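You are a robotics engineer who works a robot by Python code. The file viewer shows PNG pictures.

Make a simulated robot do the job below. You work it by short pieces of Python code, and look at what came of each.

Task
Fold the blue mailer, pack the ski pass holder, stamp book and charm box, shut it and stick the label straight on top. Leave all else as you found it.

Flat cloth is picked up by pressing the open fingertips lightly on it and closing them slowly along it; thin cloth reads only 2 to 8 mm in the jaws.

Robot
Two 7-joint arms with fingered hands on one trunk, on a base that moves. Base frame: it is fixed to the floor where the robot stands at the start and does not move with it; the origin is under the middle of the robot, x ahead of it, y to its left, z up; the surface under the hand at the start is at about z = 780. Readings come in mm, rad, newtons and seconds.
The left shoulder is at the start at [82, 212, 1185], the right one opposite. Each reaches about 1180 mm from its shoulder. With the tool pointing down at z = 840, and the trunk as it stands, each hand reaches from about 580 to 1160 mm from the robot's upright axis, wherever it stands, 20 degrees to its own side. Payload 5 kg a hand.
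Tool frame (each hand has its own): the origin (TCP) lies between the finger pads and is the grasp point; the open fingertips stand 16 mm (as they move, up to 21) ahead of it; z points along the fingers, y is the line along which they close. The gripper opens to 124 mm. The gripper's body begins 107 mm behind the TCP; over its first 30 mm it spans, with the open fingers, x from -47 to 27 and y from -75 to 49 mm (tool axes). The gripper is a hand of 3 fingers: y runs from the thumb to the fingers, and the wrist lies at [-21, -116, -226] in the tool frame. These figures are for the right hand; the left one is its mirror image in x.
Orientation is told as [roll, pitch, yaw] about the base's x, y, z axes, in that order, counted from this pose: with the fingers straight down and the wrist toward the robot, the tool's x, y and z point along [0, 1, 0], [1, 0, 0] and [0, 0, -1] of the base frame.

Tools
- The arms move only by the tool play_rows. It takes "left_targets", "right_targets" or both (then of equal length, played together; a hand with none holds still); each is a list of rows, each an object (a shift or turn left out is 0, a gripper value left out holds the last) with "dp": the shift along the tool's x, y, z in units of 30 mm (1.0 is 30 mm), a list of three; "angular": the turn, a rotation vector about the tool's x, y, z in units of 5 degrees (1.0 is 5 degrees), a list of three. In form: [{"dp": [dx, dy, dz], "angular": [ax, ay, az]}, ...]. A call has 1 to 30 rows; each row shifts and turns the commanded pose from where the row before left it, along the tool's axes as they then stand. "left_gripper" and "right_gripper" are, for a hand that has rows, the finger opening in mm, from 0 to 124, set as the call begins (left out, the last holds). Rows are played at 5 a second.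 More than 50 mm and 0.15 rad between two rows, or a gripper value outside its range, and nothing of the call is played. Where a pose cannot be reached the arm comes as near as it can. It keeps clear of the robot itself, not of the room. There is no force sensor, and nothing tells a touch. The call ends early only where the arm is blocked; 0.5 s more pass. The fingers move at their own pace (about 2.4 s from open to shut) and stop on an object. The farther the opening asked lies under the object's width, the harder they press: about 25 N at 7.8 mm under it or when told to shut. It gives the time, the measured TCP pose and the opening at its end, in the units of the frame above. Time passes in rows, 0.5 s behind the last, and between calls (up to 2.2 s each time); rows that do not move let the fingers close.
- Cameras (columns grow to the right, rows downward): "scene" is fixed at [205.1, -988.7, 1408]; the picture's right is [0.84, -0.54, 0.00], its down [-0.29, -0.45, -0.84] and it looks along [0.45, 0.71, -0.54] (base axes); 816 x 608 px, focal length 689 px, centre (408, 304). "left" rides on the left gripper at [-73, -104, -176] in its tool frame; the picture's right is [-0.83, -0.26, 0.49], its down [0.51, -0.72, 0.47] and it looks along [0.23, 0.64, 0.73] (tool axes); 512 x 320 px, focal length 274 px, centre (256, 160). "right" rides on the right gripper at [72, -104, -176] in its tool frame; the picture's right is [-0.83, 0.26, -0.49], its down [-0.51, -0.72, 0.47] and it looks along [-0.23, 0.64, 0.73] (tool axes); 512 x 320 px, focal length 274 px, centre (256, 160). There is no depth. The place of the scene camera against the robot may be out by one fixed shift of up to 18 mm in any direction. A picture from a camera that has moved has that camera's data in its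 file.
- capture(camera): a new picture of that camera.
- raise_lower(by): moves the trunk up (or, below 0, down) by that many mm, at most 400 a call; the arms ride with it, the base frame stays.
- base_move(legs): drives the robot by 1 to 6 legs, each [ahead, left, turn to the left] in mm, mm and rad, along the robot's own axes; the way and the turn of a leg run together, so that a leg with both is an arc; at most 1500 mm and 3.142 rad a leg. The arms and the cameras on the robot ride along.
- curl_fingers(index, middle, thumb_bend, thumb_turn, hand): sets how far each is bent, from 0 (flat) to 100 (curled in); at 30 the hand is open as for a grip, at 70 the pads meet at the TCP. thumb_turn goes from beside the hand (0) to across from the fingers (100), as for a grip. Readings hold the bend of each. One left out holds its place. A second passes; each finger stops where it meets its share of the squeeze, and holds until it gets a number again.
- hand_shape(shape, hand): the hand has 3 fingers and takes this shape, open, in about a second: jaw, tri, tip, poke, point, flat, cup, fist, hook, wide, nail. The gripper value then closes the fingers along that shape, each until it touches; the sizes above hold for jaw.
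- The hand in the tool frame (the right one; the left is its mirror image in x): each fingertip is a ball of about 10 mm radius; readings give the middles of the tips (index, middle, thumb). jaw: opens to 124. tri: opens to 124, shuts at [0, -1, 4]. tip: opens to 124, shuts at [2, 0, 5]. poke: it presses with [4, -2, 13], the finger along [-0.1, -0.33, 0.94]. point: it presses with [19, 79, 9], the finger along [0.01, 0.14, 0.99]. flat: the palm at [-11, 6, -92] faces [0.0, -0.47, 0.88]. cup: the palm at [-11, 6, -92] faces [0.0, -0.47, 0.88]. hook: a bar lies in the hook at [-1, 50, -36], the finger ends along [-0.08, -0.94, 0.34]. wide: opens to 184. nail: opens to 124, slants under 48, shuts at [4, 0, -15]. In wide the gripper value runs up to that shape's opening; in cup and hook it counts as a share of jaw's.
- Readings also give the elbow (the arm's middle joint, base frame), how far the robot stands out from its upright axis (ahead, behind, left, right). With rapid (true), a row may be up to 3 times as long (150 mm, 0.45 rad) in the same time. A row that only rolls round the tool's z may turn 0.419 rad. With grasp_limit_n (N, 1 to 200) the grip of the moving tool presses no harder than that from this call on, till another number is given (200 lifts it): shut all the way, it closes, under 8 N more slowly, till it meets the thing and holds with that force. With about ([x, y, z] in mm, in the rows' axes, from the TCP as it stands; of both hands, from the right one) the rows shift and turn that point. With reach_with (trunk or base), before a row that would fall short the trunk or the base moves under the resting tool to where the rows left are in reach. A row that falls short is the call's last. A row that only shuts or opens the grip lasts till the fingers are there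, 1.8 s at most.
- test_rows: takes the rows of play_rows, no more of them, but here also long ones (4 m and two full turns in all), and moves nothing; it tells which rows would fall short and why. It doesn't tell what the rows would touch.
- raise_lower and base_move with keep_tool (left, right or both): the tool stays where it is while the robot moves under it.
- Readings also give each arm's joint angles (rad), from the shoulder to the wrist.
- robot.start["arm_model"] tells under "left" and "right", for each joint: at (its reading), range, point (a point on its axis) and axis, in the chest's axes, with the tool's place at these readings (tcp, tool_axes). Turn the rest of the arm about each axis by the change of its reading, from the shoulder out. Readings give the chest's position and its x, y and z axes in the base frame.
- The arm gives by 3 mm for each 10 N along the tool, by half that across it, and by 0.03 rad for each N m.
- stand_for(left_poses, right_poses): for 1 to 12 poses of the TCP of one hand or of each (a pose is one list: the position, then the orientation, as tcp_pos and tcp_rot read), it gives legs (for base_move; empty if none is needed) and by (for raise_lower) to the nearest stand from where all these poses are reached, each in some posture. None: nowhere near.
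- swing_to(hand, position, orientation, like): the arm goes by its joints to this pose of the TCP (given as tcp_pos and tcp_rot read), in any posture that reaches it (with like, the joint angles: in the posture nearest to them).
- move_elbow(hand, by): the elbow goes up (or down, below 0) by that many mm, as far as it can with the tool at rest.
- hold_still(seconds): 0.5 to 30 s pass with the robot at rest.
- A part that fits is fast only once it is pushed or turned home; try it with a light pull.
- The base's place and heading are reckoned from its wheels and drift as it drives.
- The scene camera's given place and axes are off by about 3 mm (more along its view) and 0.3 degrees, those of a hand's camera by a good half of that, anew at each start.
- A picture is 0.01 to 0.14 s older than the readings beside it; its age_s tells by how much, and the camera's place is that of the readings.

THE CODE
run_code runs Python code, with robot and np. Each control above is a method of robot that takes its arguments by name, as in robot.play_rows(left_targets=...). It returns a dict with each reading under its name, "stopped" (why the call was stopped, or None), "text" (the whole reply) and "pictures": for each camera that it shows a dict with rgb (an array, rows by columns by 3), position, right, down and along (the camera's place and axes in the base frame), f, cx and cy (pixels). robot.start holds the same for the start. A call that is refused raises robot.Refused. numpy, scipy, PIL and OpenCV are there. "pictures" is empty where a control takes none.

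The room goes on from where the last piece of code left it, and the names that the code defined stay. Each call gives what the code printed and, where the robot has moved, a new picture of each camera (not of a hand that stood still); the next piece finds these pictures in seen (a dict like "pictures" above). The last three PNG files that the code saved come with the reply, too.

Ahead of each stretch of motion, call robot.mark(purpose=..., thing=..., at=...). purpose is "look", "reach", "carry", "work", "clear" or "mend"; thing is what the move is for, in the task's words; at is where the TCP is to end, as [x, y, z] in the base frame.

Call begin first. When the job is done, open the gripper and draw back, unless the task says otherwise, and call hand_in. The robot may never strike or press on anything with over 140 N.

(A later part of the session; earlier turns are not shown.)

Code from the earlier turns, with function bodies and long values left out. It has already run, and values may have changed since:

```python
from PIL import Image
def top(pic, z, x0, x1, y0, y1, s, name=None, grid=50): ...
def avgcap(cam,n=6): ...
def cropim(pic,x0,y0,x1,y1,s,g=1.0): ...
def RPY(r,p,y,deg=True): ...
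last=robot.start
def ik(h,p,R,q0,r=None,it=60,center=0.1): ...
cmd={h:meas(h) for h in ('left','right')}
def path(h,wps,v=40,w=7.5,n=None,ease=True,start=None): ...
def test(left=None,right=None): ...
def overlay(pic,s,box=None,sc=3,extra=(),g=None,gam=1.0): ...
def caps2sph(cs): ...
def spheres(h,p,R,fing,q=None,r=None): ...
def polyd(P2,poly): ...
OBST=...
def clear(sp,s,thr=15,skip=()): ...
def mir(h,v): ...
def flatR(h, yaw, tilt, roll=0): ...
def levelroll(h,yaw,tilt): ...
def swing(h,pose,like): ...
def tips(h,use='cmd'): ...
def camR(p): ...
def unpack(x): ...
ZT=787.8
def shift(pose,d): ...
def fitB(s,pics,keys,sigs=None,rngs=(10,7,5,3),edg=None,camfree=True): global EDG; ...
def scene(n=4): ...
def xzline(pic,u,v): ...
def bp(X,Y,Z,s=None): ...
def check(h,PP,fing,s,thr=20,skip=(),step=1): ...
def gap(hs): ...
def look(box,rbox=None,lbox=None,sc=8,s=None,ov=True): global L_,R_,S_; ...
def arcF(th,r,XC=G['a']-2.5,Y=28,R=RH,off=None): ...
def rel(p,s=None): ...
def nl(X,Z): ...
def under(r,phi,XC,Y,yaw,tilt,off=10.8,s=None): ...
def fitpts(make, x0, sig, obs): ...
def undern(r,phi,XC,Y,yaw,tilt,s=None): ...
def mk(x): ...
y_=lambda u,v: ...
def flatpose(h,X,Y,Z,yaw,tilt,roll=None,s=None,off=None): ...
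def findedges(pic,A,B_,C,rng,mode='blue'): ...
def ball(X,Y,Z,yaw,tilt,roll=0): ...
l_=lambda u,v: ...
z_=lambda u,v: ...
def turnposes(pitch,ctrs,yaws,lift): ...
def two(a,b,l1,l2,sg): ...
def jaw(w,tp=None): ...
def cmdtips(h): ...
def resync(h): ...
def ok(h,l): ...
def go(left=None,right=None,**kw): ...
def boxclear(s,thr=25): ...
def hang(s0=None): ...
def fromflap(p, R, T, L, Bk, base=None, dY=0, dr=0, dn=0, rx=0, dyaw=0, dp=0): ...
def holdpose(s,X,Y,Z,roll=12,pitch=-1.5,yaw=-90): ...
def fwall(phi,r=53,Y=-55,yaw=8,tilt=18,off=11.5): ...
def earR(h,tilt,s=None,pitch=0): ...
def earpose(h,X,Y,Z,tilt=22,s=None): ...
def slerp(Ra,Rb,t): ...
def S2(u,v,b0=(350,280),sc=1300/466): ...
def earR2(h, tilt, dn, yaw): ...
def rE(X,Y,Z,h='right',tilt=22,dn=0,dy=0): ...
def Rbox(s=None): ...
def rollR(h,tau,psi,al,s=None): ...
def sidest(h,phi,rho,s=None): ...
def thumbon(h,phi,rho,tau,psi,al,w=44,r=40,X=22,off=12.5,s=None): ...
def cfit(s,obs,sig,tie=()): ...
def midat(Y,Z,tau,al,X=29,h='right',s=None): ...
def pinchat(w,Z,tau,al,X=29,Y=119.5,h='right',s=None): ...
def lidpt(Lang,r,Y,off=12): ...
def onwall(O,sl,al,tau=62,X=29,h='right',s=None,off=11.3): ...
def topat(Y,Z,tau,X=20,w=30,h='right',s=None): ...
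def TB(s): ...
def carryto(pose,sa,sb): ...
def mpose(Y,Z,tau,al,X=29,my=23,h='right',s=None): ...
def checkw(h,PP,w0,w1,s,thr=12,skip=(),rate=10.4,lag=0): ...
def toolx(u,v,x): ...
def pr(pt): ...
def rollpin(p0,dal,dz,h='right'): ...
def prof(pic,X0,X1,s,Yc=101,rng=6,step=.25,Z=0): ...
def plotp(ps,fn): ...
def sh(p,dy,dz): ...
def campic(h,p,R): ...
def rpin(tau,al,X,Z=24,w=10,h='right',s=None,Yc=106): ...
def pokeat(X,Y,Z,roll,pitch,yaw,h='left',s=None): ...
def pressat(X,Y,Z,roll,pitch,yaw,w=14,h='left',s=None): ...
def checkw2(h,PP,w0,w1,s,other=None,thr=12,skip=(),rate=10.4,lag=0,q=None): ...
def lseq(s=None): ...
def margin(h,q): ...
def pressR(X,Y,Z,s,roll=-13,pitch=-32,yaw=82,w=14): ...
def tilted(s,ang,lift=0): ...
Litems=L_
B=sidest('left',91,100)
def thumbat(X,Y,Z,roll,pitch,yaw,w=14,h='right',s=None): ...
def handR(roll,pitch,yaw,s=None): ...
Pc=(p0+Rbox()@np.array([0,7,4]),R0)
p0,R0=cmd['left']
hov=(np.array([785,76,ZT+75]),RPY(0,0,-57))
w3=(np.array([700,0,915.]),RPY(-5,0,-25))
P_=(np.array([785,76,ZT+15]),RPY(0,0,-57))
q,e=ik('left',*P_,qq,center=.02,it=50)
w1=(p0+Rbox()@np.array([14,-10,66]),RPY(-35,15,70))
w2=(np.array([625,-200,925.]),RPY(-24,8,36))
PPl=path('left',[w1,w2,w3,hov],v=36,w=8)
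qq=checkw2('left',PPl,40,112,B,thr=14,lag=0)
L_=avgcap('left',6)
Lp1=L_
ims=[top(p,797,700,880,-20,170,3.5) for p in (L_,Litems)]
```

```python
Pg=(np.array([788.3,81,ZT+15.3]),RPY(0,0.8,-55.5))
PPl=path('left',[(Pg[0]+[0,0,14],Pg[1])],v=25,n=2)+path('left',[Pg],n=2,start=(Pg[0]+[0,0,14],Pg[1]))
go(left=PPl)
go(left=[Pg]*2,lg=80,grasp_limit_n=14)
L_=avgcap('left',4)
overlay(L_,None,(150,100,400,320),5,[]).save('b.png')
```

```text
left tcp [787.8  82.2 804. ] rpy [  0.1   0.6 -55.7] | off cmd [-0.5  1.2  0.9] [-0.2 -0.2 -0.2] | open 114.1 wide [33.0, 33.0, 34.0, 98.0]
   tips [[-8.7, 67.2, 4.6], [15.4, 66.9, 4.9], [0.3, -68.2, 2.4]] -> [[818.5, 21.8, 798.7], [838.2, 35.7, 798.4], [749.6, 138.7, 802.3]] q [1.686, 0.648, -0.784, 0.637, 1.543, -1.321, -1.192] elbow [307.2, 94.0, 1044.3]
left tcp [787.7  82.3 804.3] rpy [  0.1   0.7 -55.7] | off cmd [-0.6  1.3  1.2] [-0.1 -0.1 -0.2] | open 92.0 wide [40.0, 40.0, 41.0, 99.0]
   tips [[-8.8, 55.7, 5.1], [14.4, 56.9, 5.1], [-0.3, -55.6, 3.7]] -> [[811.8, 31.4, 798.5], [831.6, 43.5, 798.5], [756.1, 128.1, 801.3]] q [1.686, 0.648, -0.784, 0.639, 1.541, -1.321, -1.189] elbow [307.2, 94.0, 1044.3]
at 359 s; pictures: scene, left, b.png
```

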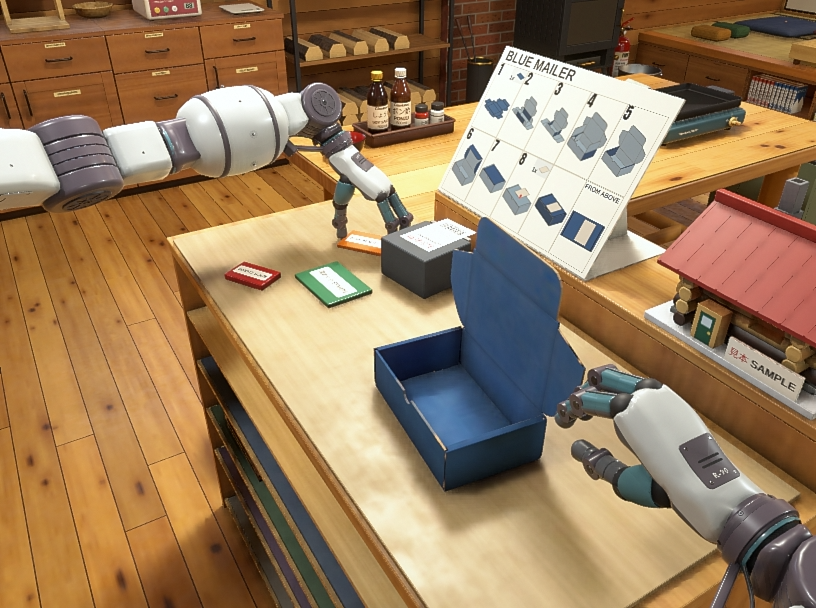

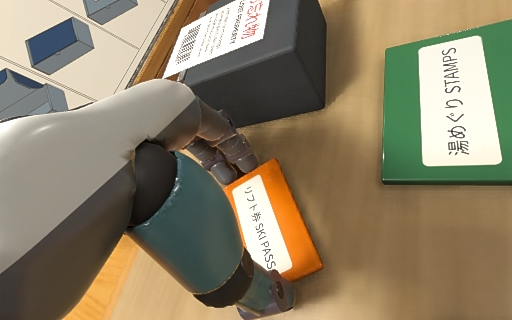

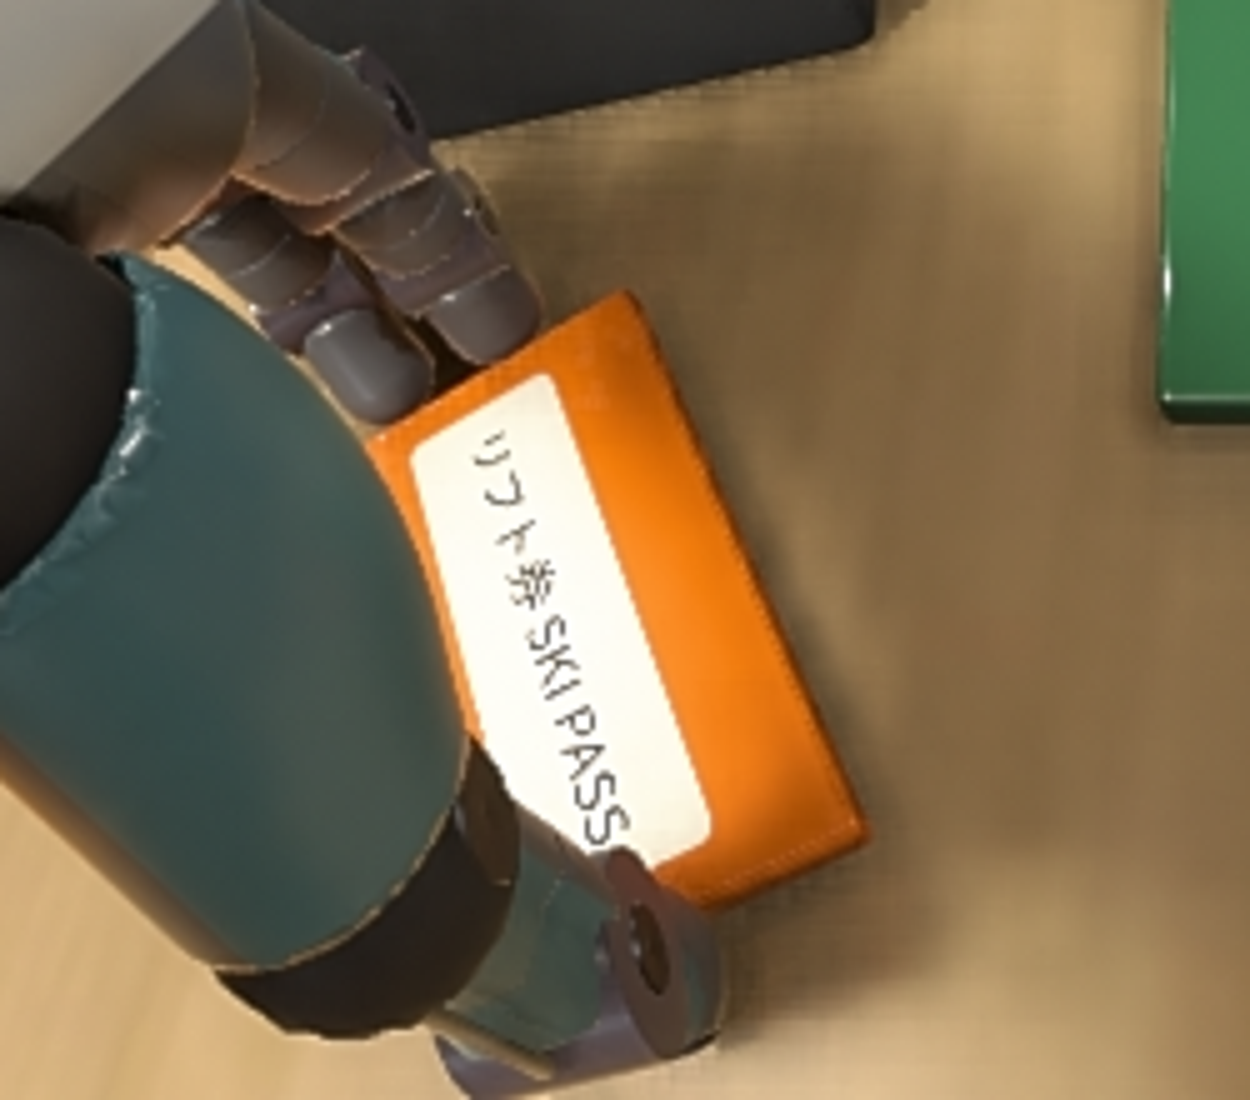

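```python
OBST.pop('pass',None)
YB=B['yaw']+180
robot.mark(purpose='carry',thing='ski pass holder',at=bp(6,-5,20).tolist())
Pl=(Pg[0]+[-6,4,30],Pg[1])
go(left=path('left',[(Pg[0]+[0,0,10],Pg[1]),Pl],n=3))
L_=avgcap('left',3);overlay(L_,None,(150,100,400,320),4,[]).save('b.png')
def place(X,Y,Z,roll=6,pitch=.8): return (bp(X,Y,Z),handR(roll,pitch,-90))
above=place(8,-5,100)
PPl=path('left',[(np.array([715,60,890.]),RPY(2,0,-65)),(np.array([640,-150,905.]),RPY(6,0,-88)),(bp(10,-60,110),above[1]),above],v=42,w=8)
qq=checkw2('left',PPl,92,92,B,thr=18,other=spheres('right',*cmd['right'],jaw(14),np.array(last['right_joint angles'])));print(len(PPl),qq.round(2))
qq=checkw2('left',[place(7,-5,60),place(6,-5,21)],104,104,B,thr=22,q=qq);print(qq.round(2))
```

```text
left tcp [780.5  83.8 832.2] rpy [  0.1   0.9 -55.6] | off cmd [-1.8 -1.2 -0.9] [ 0.1 -0.  -0.1] | open 81.0 wide [44.0, 44.0, 44.0, 99.0]
   tips [[-8.8, 50.3, 4.1], [15.3, 49.6, 4.9], [-0.5, -50.6, 3.4]] -> [[801.6, 37.4, 827.3], [821.1, 51.6, 826.6], [751.5, 125.3, 829.6]] q [1.698, 0.693, -0.817, 0.717, 1.567, -1.337, -1.134] elbow [299.1, 107.7, 1051.2]
15 [ 1.7  0.5 -1.1  1.5  1.6 -1.3 -0.8]
1 [ 628.2 -412.4  809.3] 104 0.0 {('index', 'base'): 5.3, ('middle', 'base'): 7.3, ('thumb', 'base'): 8.9, ('middle', 'BE+'): 19.7, ('middle', 'R+'): 18.8, ('middle', 'I+'): 16.7, ('index', 'mat'): 5.8, ('middle', 'mat'): 7.8, ('thumb', 'mat'): 9.4, ('index', 'table'): 13.6, ('middle', 'table'): 15.6, ('thumb', 'table'): 17.2} 
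[ 1.6  0.5 -1.2  1.5  1.6 -1.2 -0.9]
at 360 s; pictures: scene, left, b.png
```

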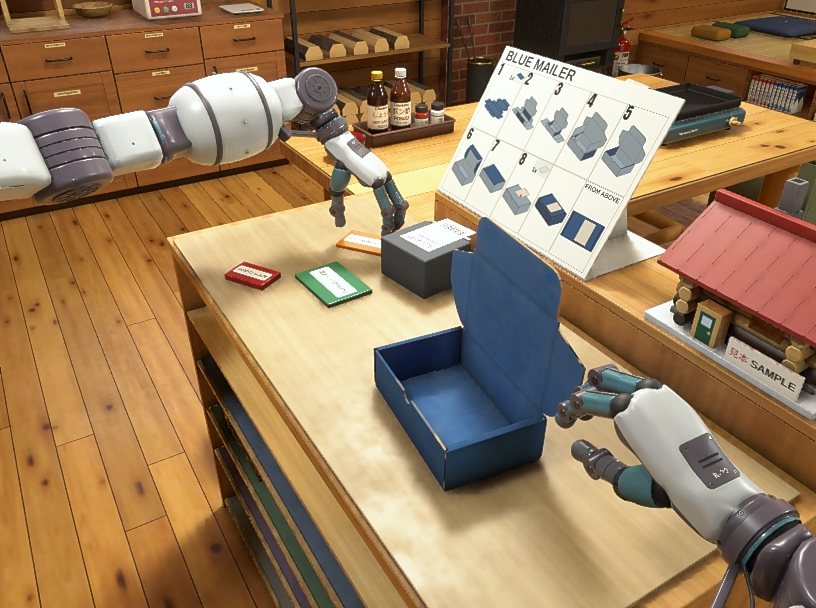

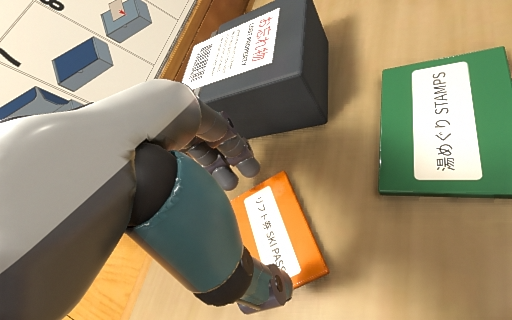

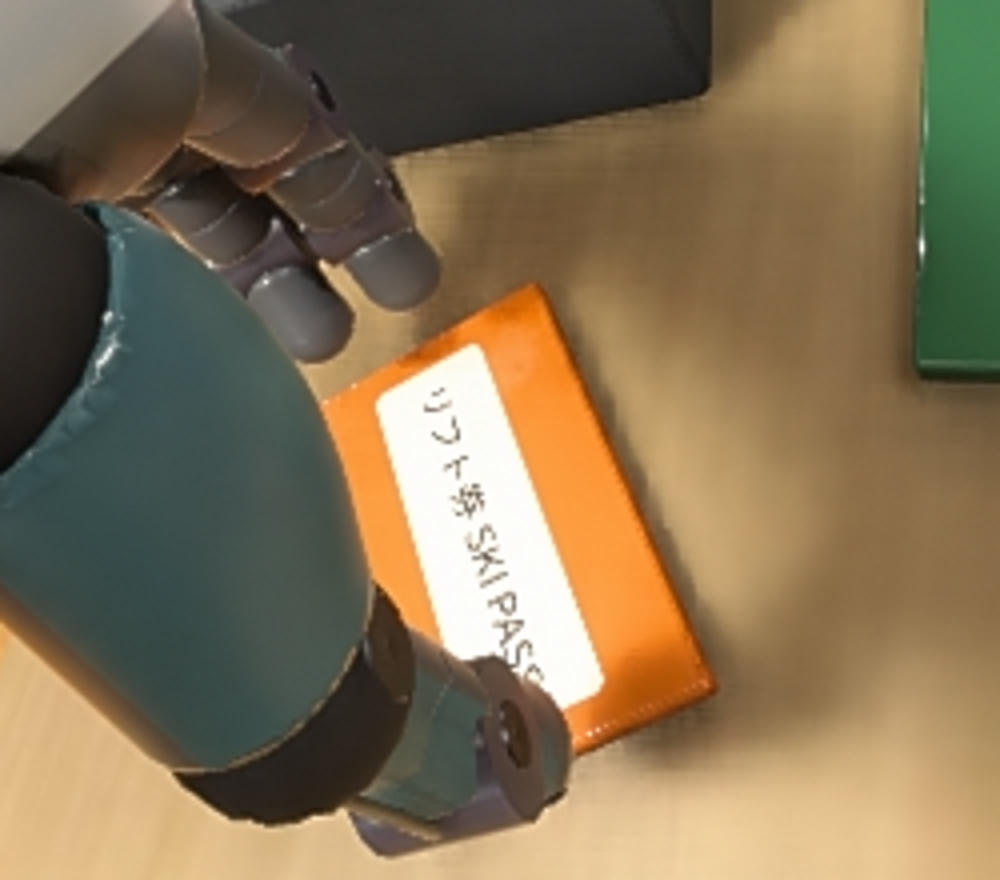

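```python
S_=scene(8);L_=avgcap('left',6);Lp2=L_
overlay(S_,None,(545,355,675,485),9,[(t,9.5) for t in tips('right','meas')],gam=.7).save('a.png')
ims=[top(p,794,700,880,-20,170,3.5) for p in (Lp2,Lp1)]
Image.fromarray(np.hstack(ims)).save('b.png')
cropim(Litems,90,0,200,80,11,.8).save('c.png')
```

```text
at 360 s; pictures: a.png, b.png, c.png
```

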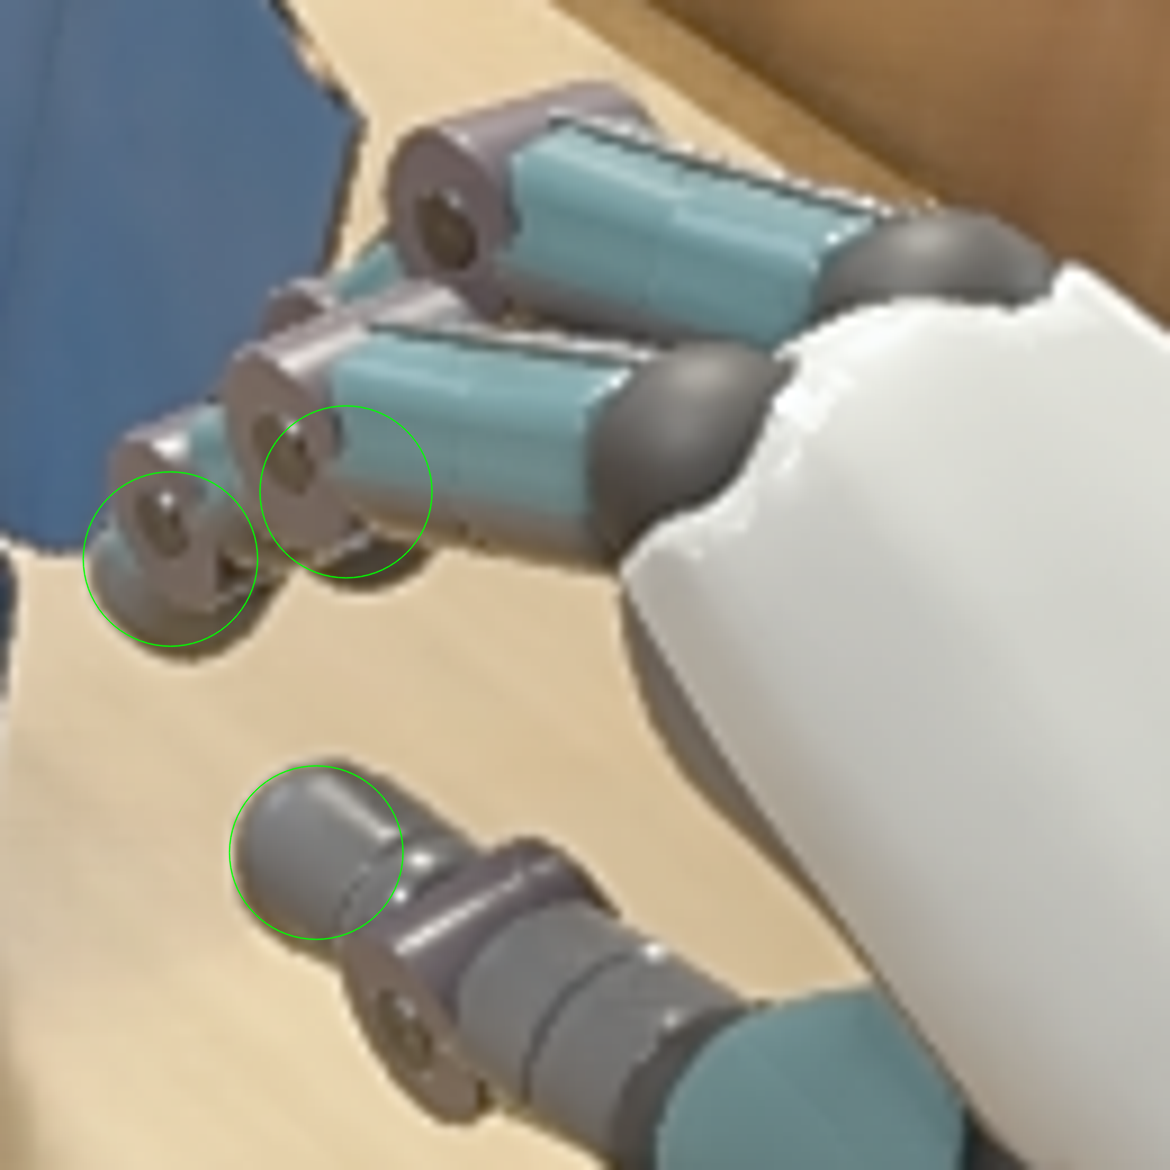

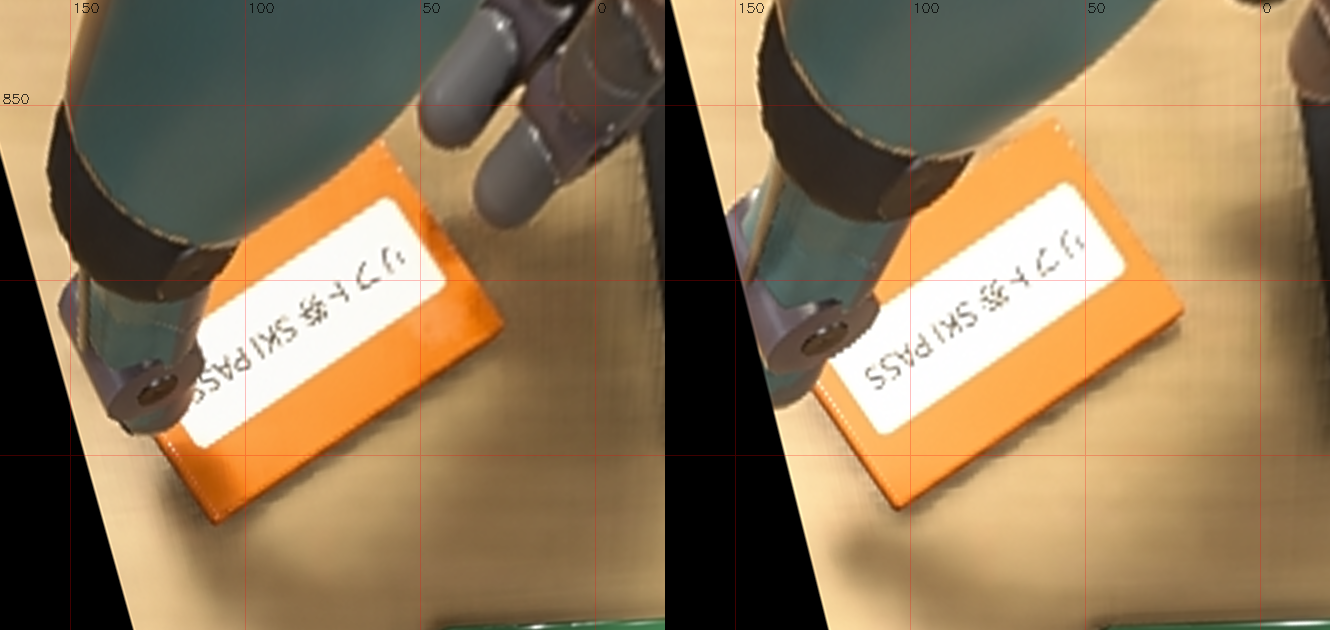

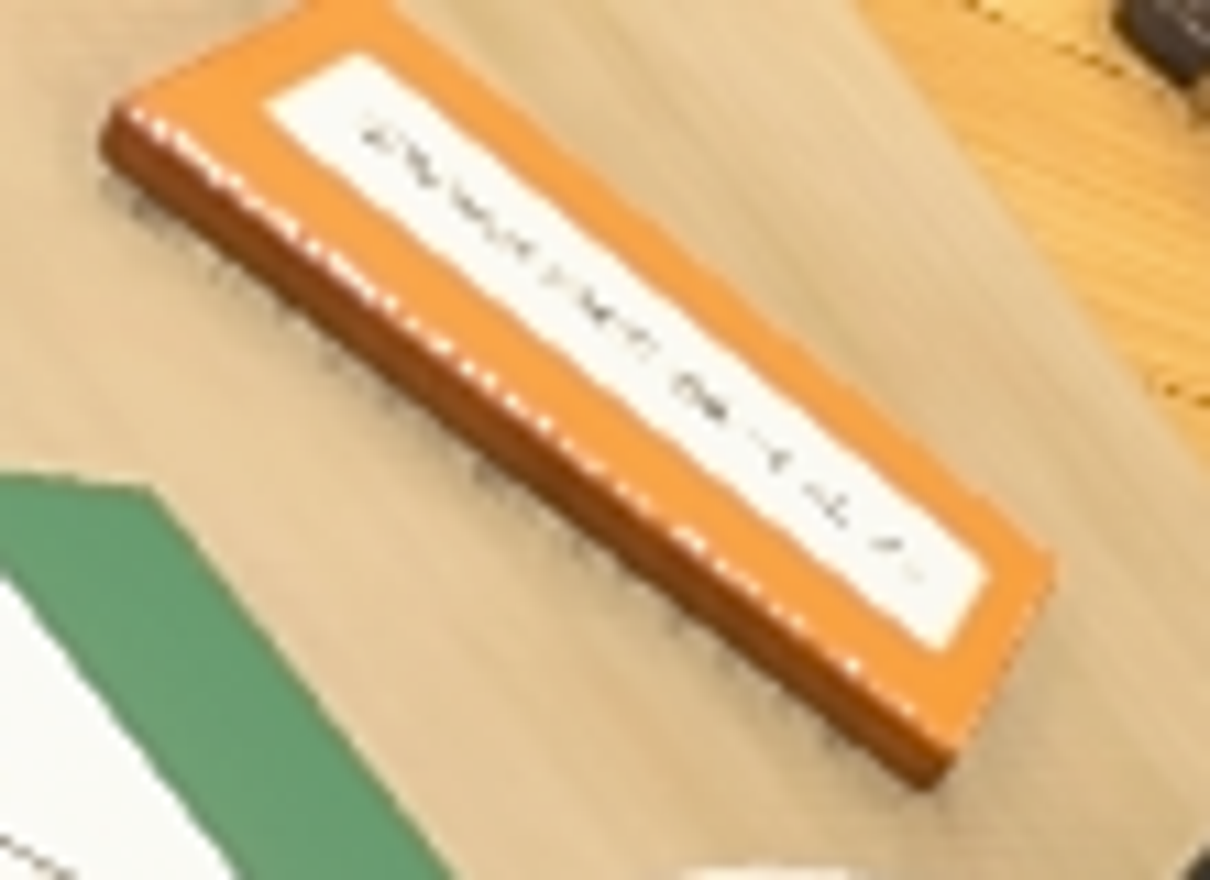

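```python
Pg=(np.array([785.2,84.0,ZT+10.5]),RPY(0,-0.8,-55.5))
robot.mark(purpose='mend',thing='ski pass holder',at=Pg[0].tolist())
Pu=(Pg[0]+[0,0,26],Pg[1])
go(left=path('left',[Pu],n=2)+path('left',[Pg],n=4,start=Pu),lg=107)
print([round(t[2]-ZT,1) for t in tips('left','meas')])
L_=avgcap('left',3);overlay(L_,None,(150,100,400,320),4,[]).save('b.png')
S_=scene(6);overlay(S_,None,(315,190,425,270),10,[(t,9.5) for t in tips('left','meas')],gam=.8).save('a.png')
```

```text
left tcp [784.   82.7 802.6] rpy [  0.1  -1.  -55.6] | off cmd [-1.2 -1.3  4.3] [-0.2 -0.2 -0.1] | open 108.3 wide [35.0, 36.0, 34.0, 98.0]
   tips [[-9.0, 63.0, 4.9], [15.2, 63.2, 4.3], [0.5, -64.7, 4.3]] -> [[812.2, 25.6, 798.8], [832.3, 39.1, 799.5], [747.9, 136.3, 797.1]] q [1.674, 0.661, -0.789, 0.648, 1.583, -1.306, -1.204] elbow [302.7, 98.8, 1041.6]
[np.float64(11.0), np.float64(11.7), np.float64(9.3)]
at 361 s; pictures: scene, left, b.png, a.png
```

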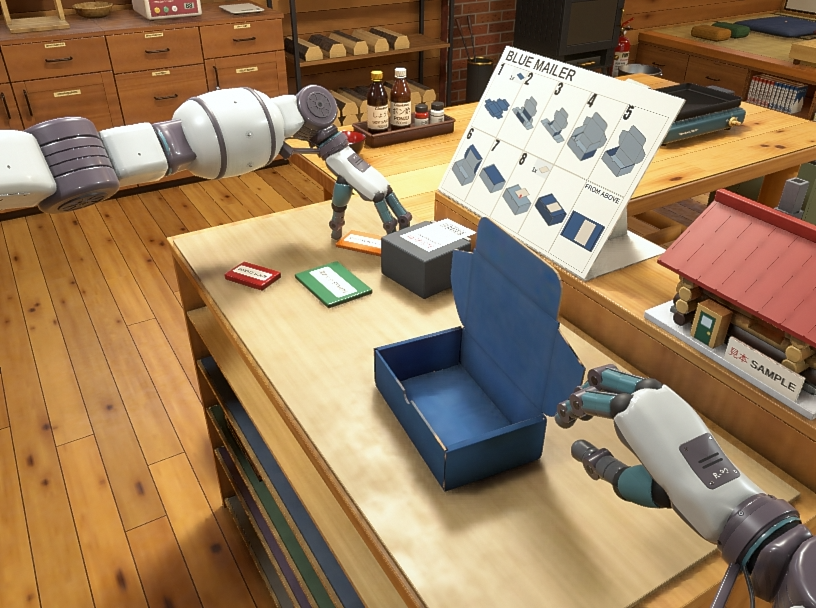

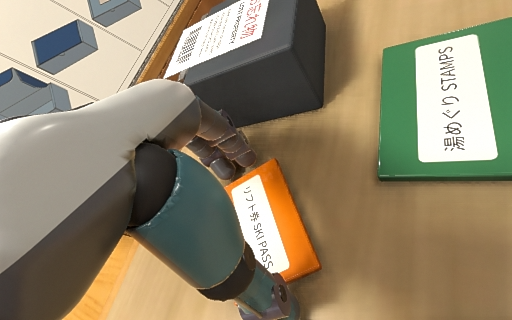

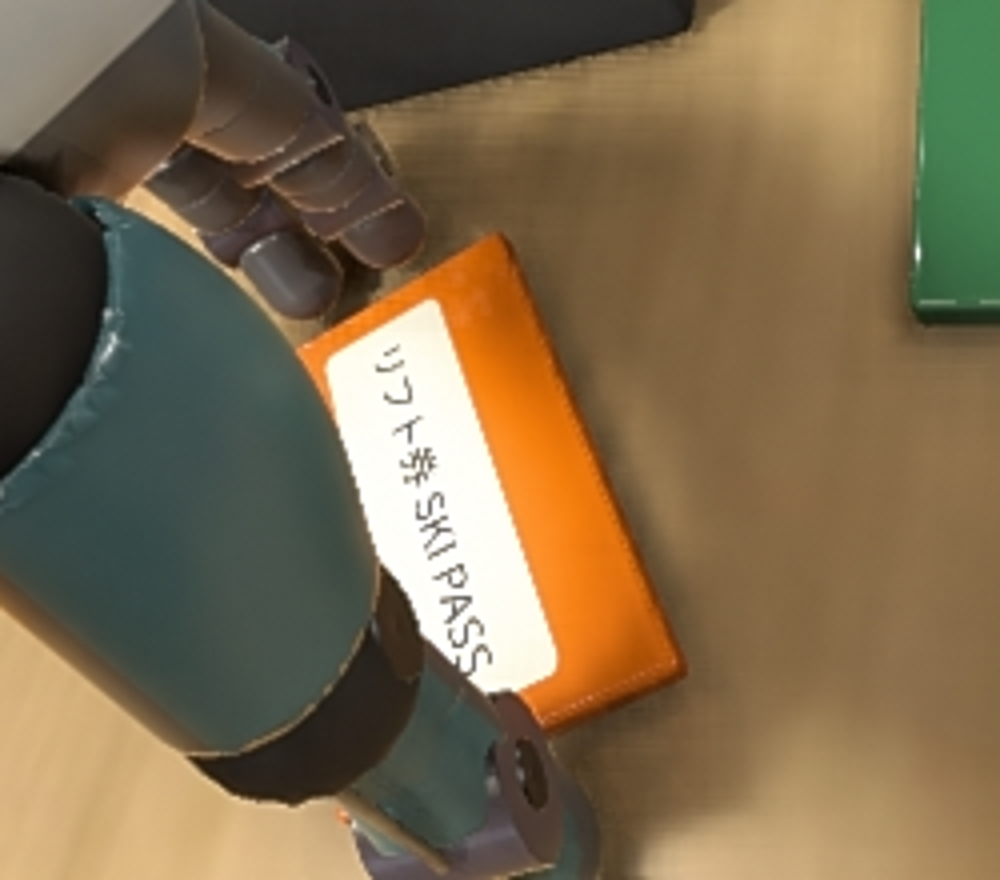

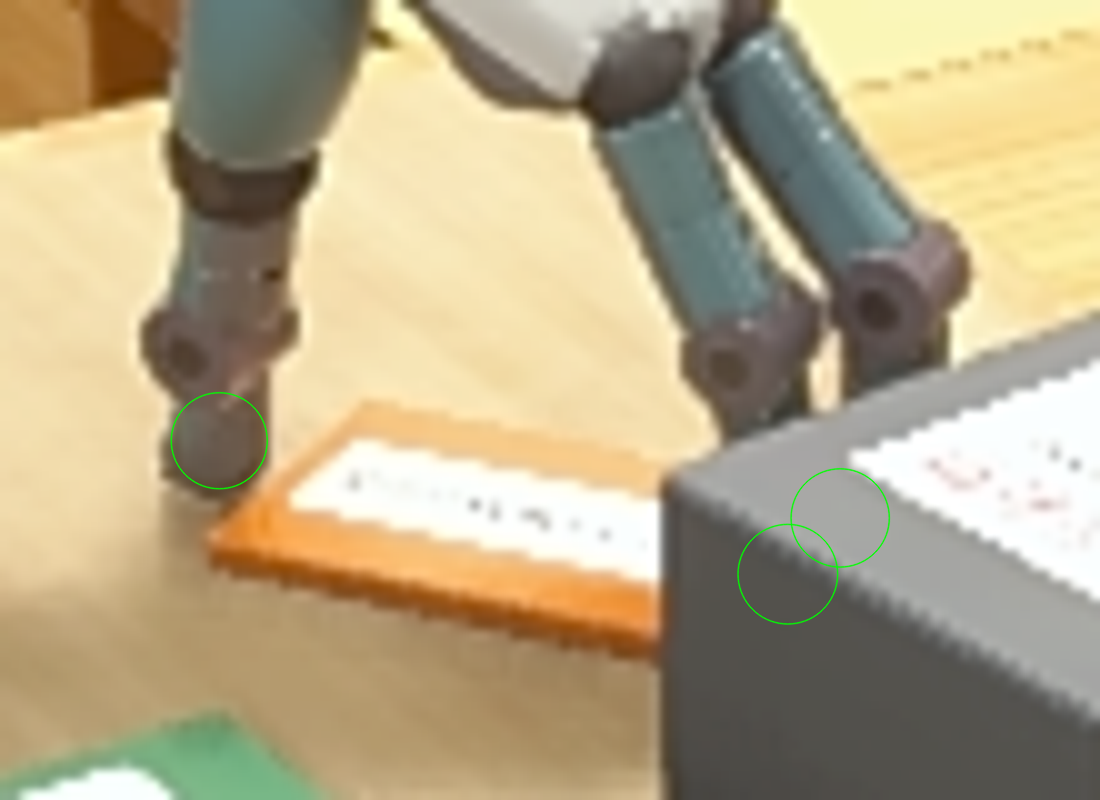

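```python
Pg=(np.array([785.6,83.4,ZT+10.5]),RPY(0,-0.1,-55.5))
go(left=[Pg]*3,lg=85,grasp_limit_n=13)
print([round(t[2]-ZT,1) for t in tips('left','meas')])
PPl=[(Pg[0]+[0,0,z],Pg[1]) for z in (3,7,13,21,28)]
go(left=PPl,grasp_limit_n=7)
L_=avgcap('left',3);overlay(L_,None,(150,100,400,320),4,[]).save('b.png')
S_=scene(6);overlay(S_,None,(315,180,425,270),10,[],gam=.8).save('a.png')
```

```text
left tcp [787.   80.8 804. ] rpy [  0.   -0.9 -55.7] | off cmd [ 1.4 -2.6  5.7] [-0.7 -0.5 -0.2] | open 99.4 wide [40.0, 38.0, 37.0, 98.0]
   tips [[-9.1, 57.1, 5.2], [14.9, 59.2, 5.1], [0.1, -61.7, 4.5]] -> [[811.7, 28.4, 799.7], [832.7, 40.2, 799.8], [752.4, 131.8, 798.5]] q [1.681, 0.654, -0.791, 0.635, 1.581, -1.309, -1.206] elbow [306.9, 93.7, 1046.0]
[np.float64(11.9), np.float64(12.0), np.float64(10.7)]
left tcp [785.5  82.  827.1] rpy [ -0.1  -0.1 -55.5] | off cmd [-0.1 -1.4  0.8] [-0.   0.1 -0. ] | open 86.5 wide [43.0, 42.0, 41.0, 99.0]
   tips [[-9.4, 50.8, 4.9], [14.9, 53.3, 4.4], [0.6, -55.4, 4.0]] -> [[806.5, 34.8, 822.3], [828.0, 46.5, 822.7], [754.6, 128.0, 823.0]] q [1.696, 0.672, -0.791, 0.681, 1.564, -1.339, -1.161] elbow [305.8, 101.7, 1051.7]
at 363 s; pictures: scene, left, b.png, a.png
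```

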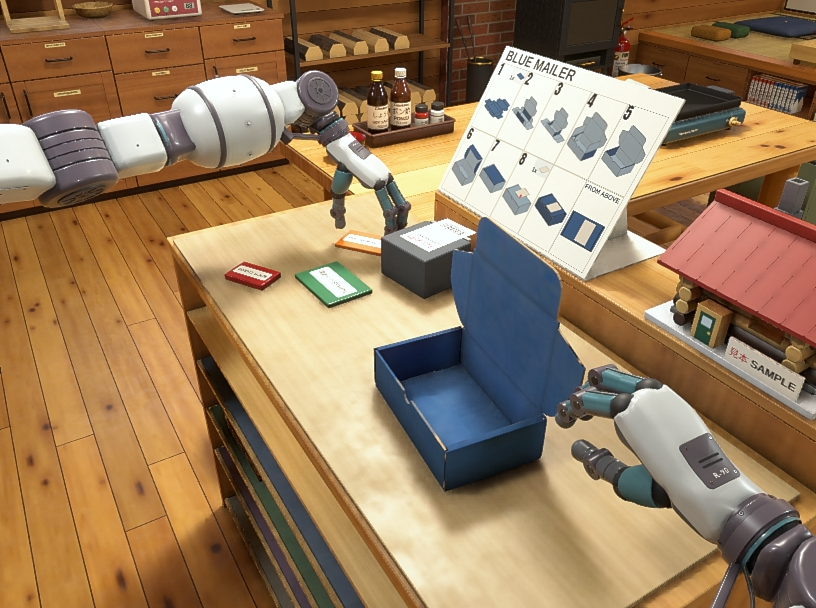

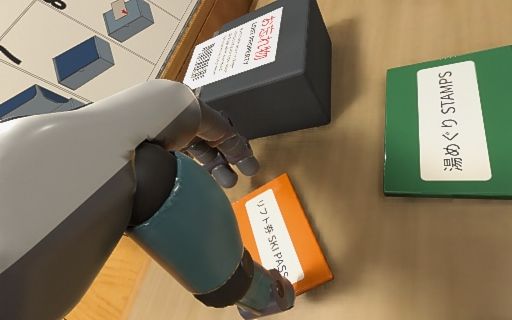

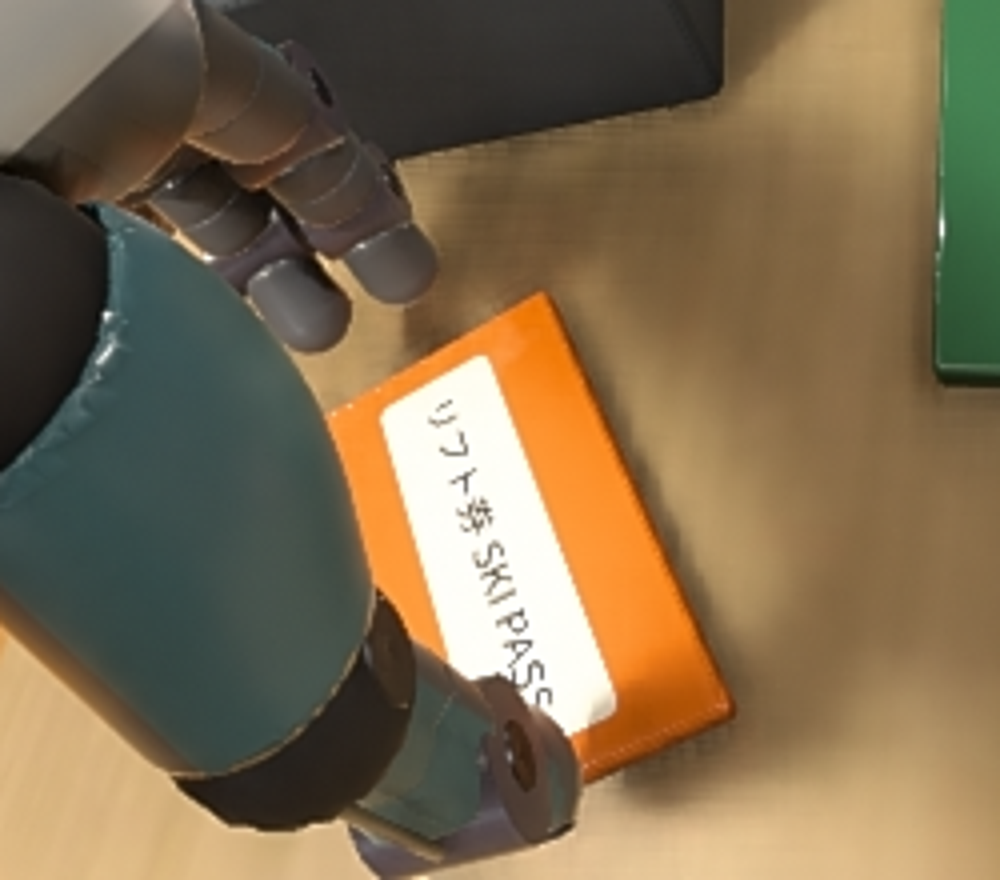

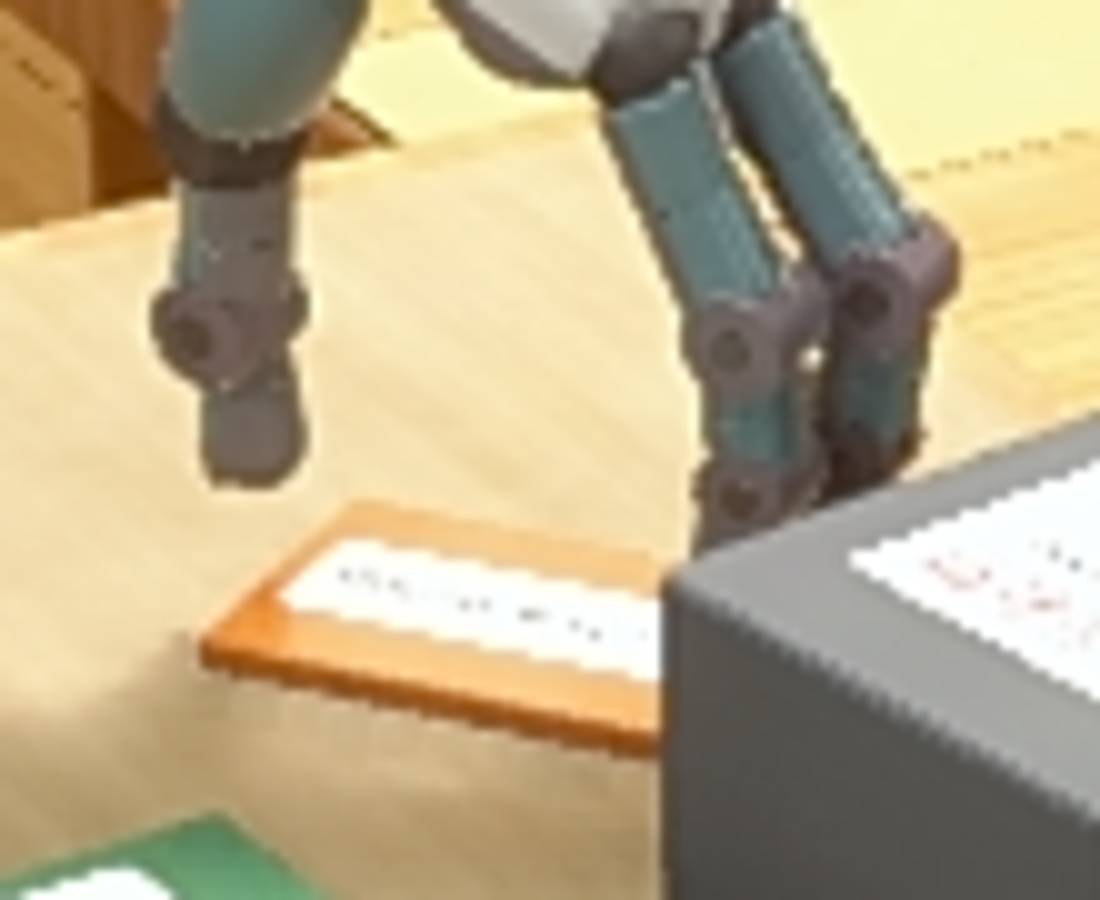

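```python
L_=avgcap('left',5)
top(L_,794.5,700,880,-10,170,5,'a.png')
```

```text
at 363 s; pictures: a.png
```

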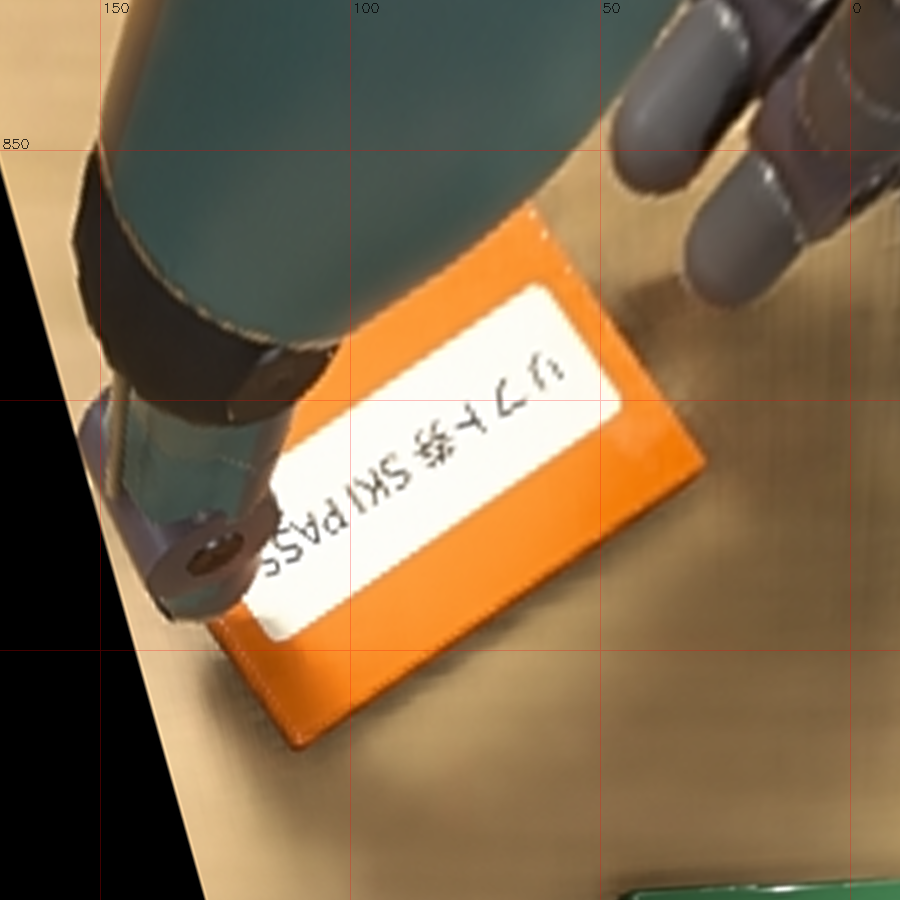

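```python
Pg=(np.array([785.2,87.1,ZT+13.0]),RPY(0,-0.9,-55.2))
robot.mark(purpose='mend',thing='ski pass holder',at=Pg[0].tolist())
Pu=(Pg[0]+[0,0,22],Pg[1])
go(left=path('left',[Pu],n=2)+path('left',[Pg],n=4,start=Pu),lg=108)
print([round(t[2]-ZT,1) for t in tips('left','meas')])
go(left=[Pg]*5,lg=85,grasp_limit_n=9)
print([round(t[2]-ZT,1) for t in tips('left','meas')])
L_=avgcap('left',3);overlay(L_,None,(150,100,400,320),4,[]).save('b.png')
S_=scene(6);overlay(S_,None,(315,180,425,270),10,[],gam=.8).save('a.png')
```

```text
left tcp [785.3  88.3 802.3] rpy [  0.   -0.7 -55.1] | off cmd [0.1 1.2 1.5] [0.1 0.1 0.1] | open 107.9 wide [35.0, 35.0, 35.0, 98.0]
   tips [[-8.6, 62.9, 5.0], [14.3, 62.5, 4.6], [0.2, -64.6, 3.2]] -> [[814.3, 31.7, 798.1], [832.8, 45.2, 798.5], [748.5, 141.4, 798.3]] q [1.676, 0.658, -0.773, 0.639, 1.566, -1.311, -1.203] elbow [303.3, 96.3, 1043.1]
[np.float64(10.3), np.float64(10.7), np.float64(10.5)]
left tcp [785.3  88.1 802.7] rpy [  0.1  -0.7 -55.1] | off cmd [0.1 1.  1.9] [ 0.2 -0.   0.1] | open 94.6 wide [41.0, 40.0, 39.0, 99.0]
   tips [[-8.2, 55.1, 5.5], [15.9, 56.1, 4.8], [0.3, -60.5, 3.9]] -> [[810.1, 38.2, 797.9], [830.5, 51.1, 798.7], [751.0, 137.9, 798.0]] q [1.674, 0.66, -0.773, 0.642, 1.566, -1.311, -1.201] elbow [303.3, 96.3, 1043.1]
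[np.float64(10.1), np.float64(10.9), np.float64(10.2)]
at 367 s; pictures: scene, left, b.png, a.png
```

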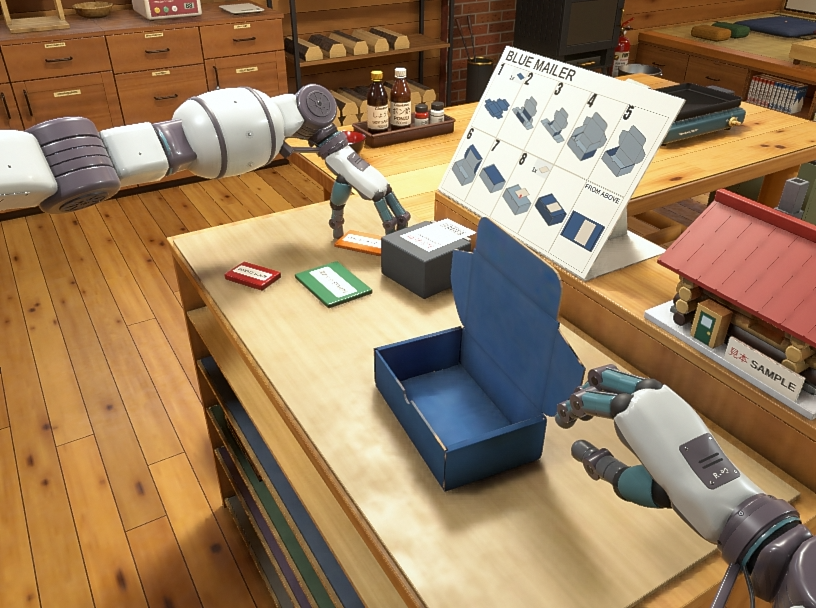

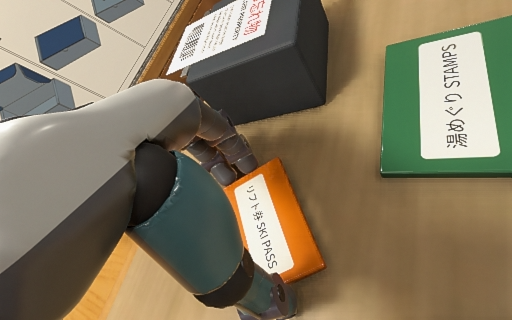

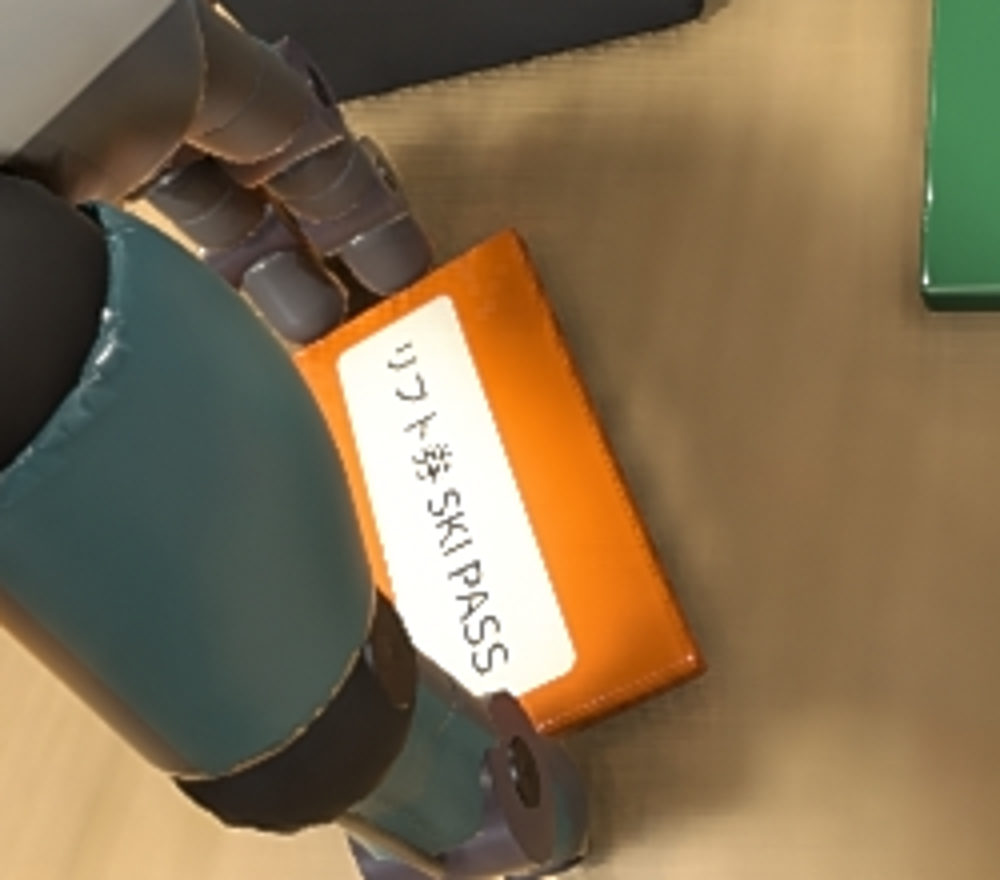

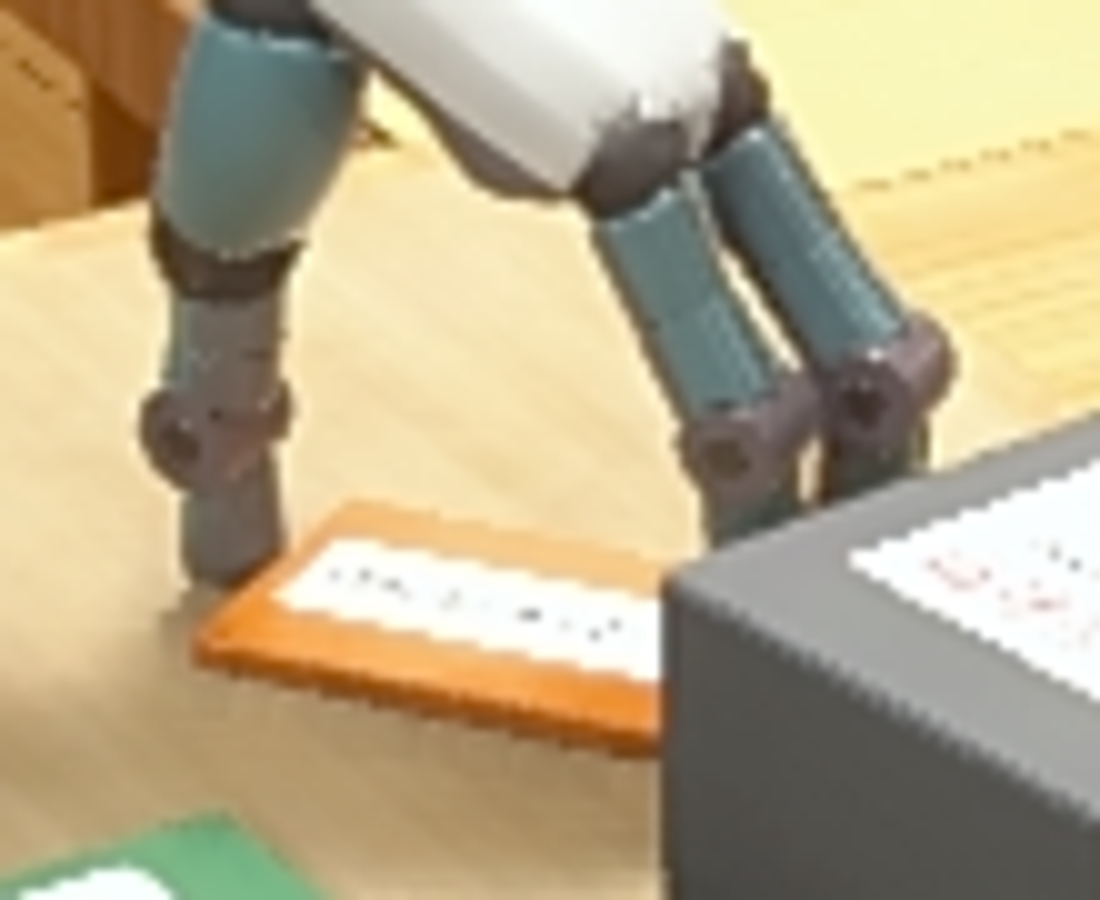

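```python
robot.mark(purpose='carry',thing='ski pass holder',at=bp(6,-5,20).tolist())
PPl=[(Pg[0]+[0,0,z],Pg[1]) for z in (3,7,13,20,26)]
go(left=PPl)
L_=avgcap('left',3);overlay(L_,None,(150,100,400,320),4,[]).save('b.png')
S_=scene(6);overlay(S_,None,(315,180,425,270),10,[],gam=.8).save('a.png')
```

```text
left tcp [785.4  87.8 826.4] rpy [  0.   -0.7 -55.1] | off cmd [ 0.2  0.7 -0.4] [0.1 0.1 0.1] | open 83.4 wide [43.0, 43.0, 43.0, 99.0]
   tips [[-7.9, 50.6, 4.6], [16.3, 51.5, 5.3], [0.2, -54.3, 3.5]] -> [[807.9, 41.7, 822.5], [828.3, 54.8, 821.8], [754.5, 132.4, 822.2]] q [1.688, 0.674, -0.766, 0.675, 1.557, -1.333, -1.168] elbow [301.9, 105.2, 1050.1]
at 368 s; pictures: scene, left, b.png, a.png
```

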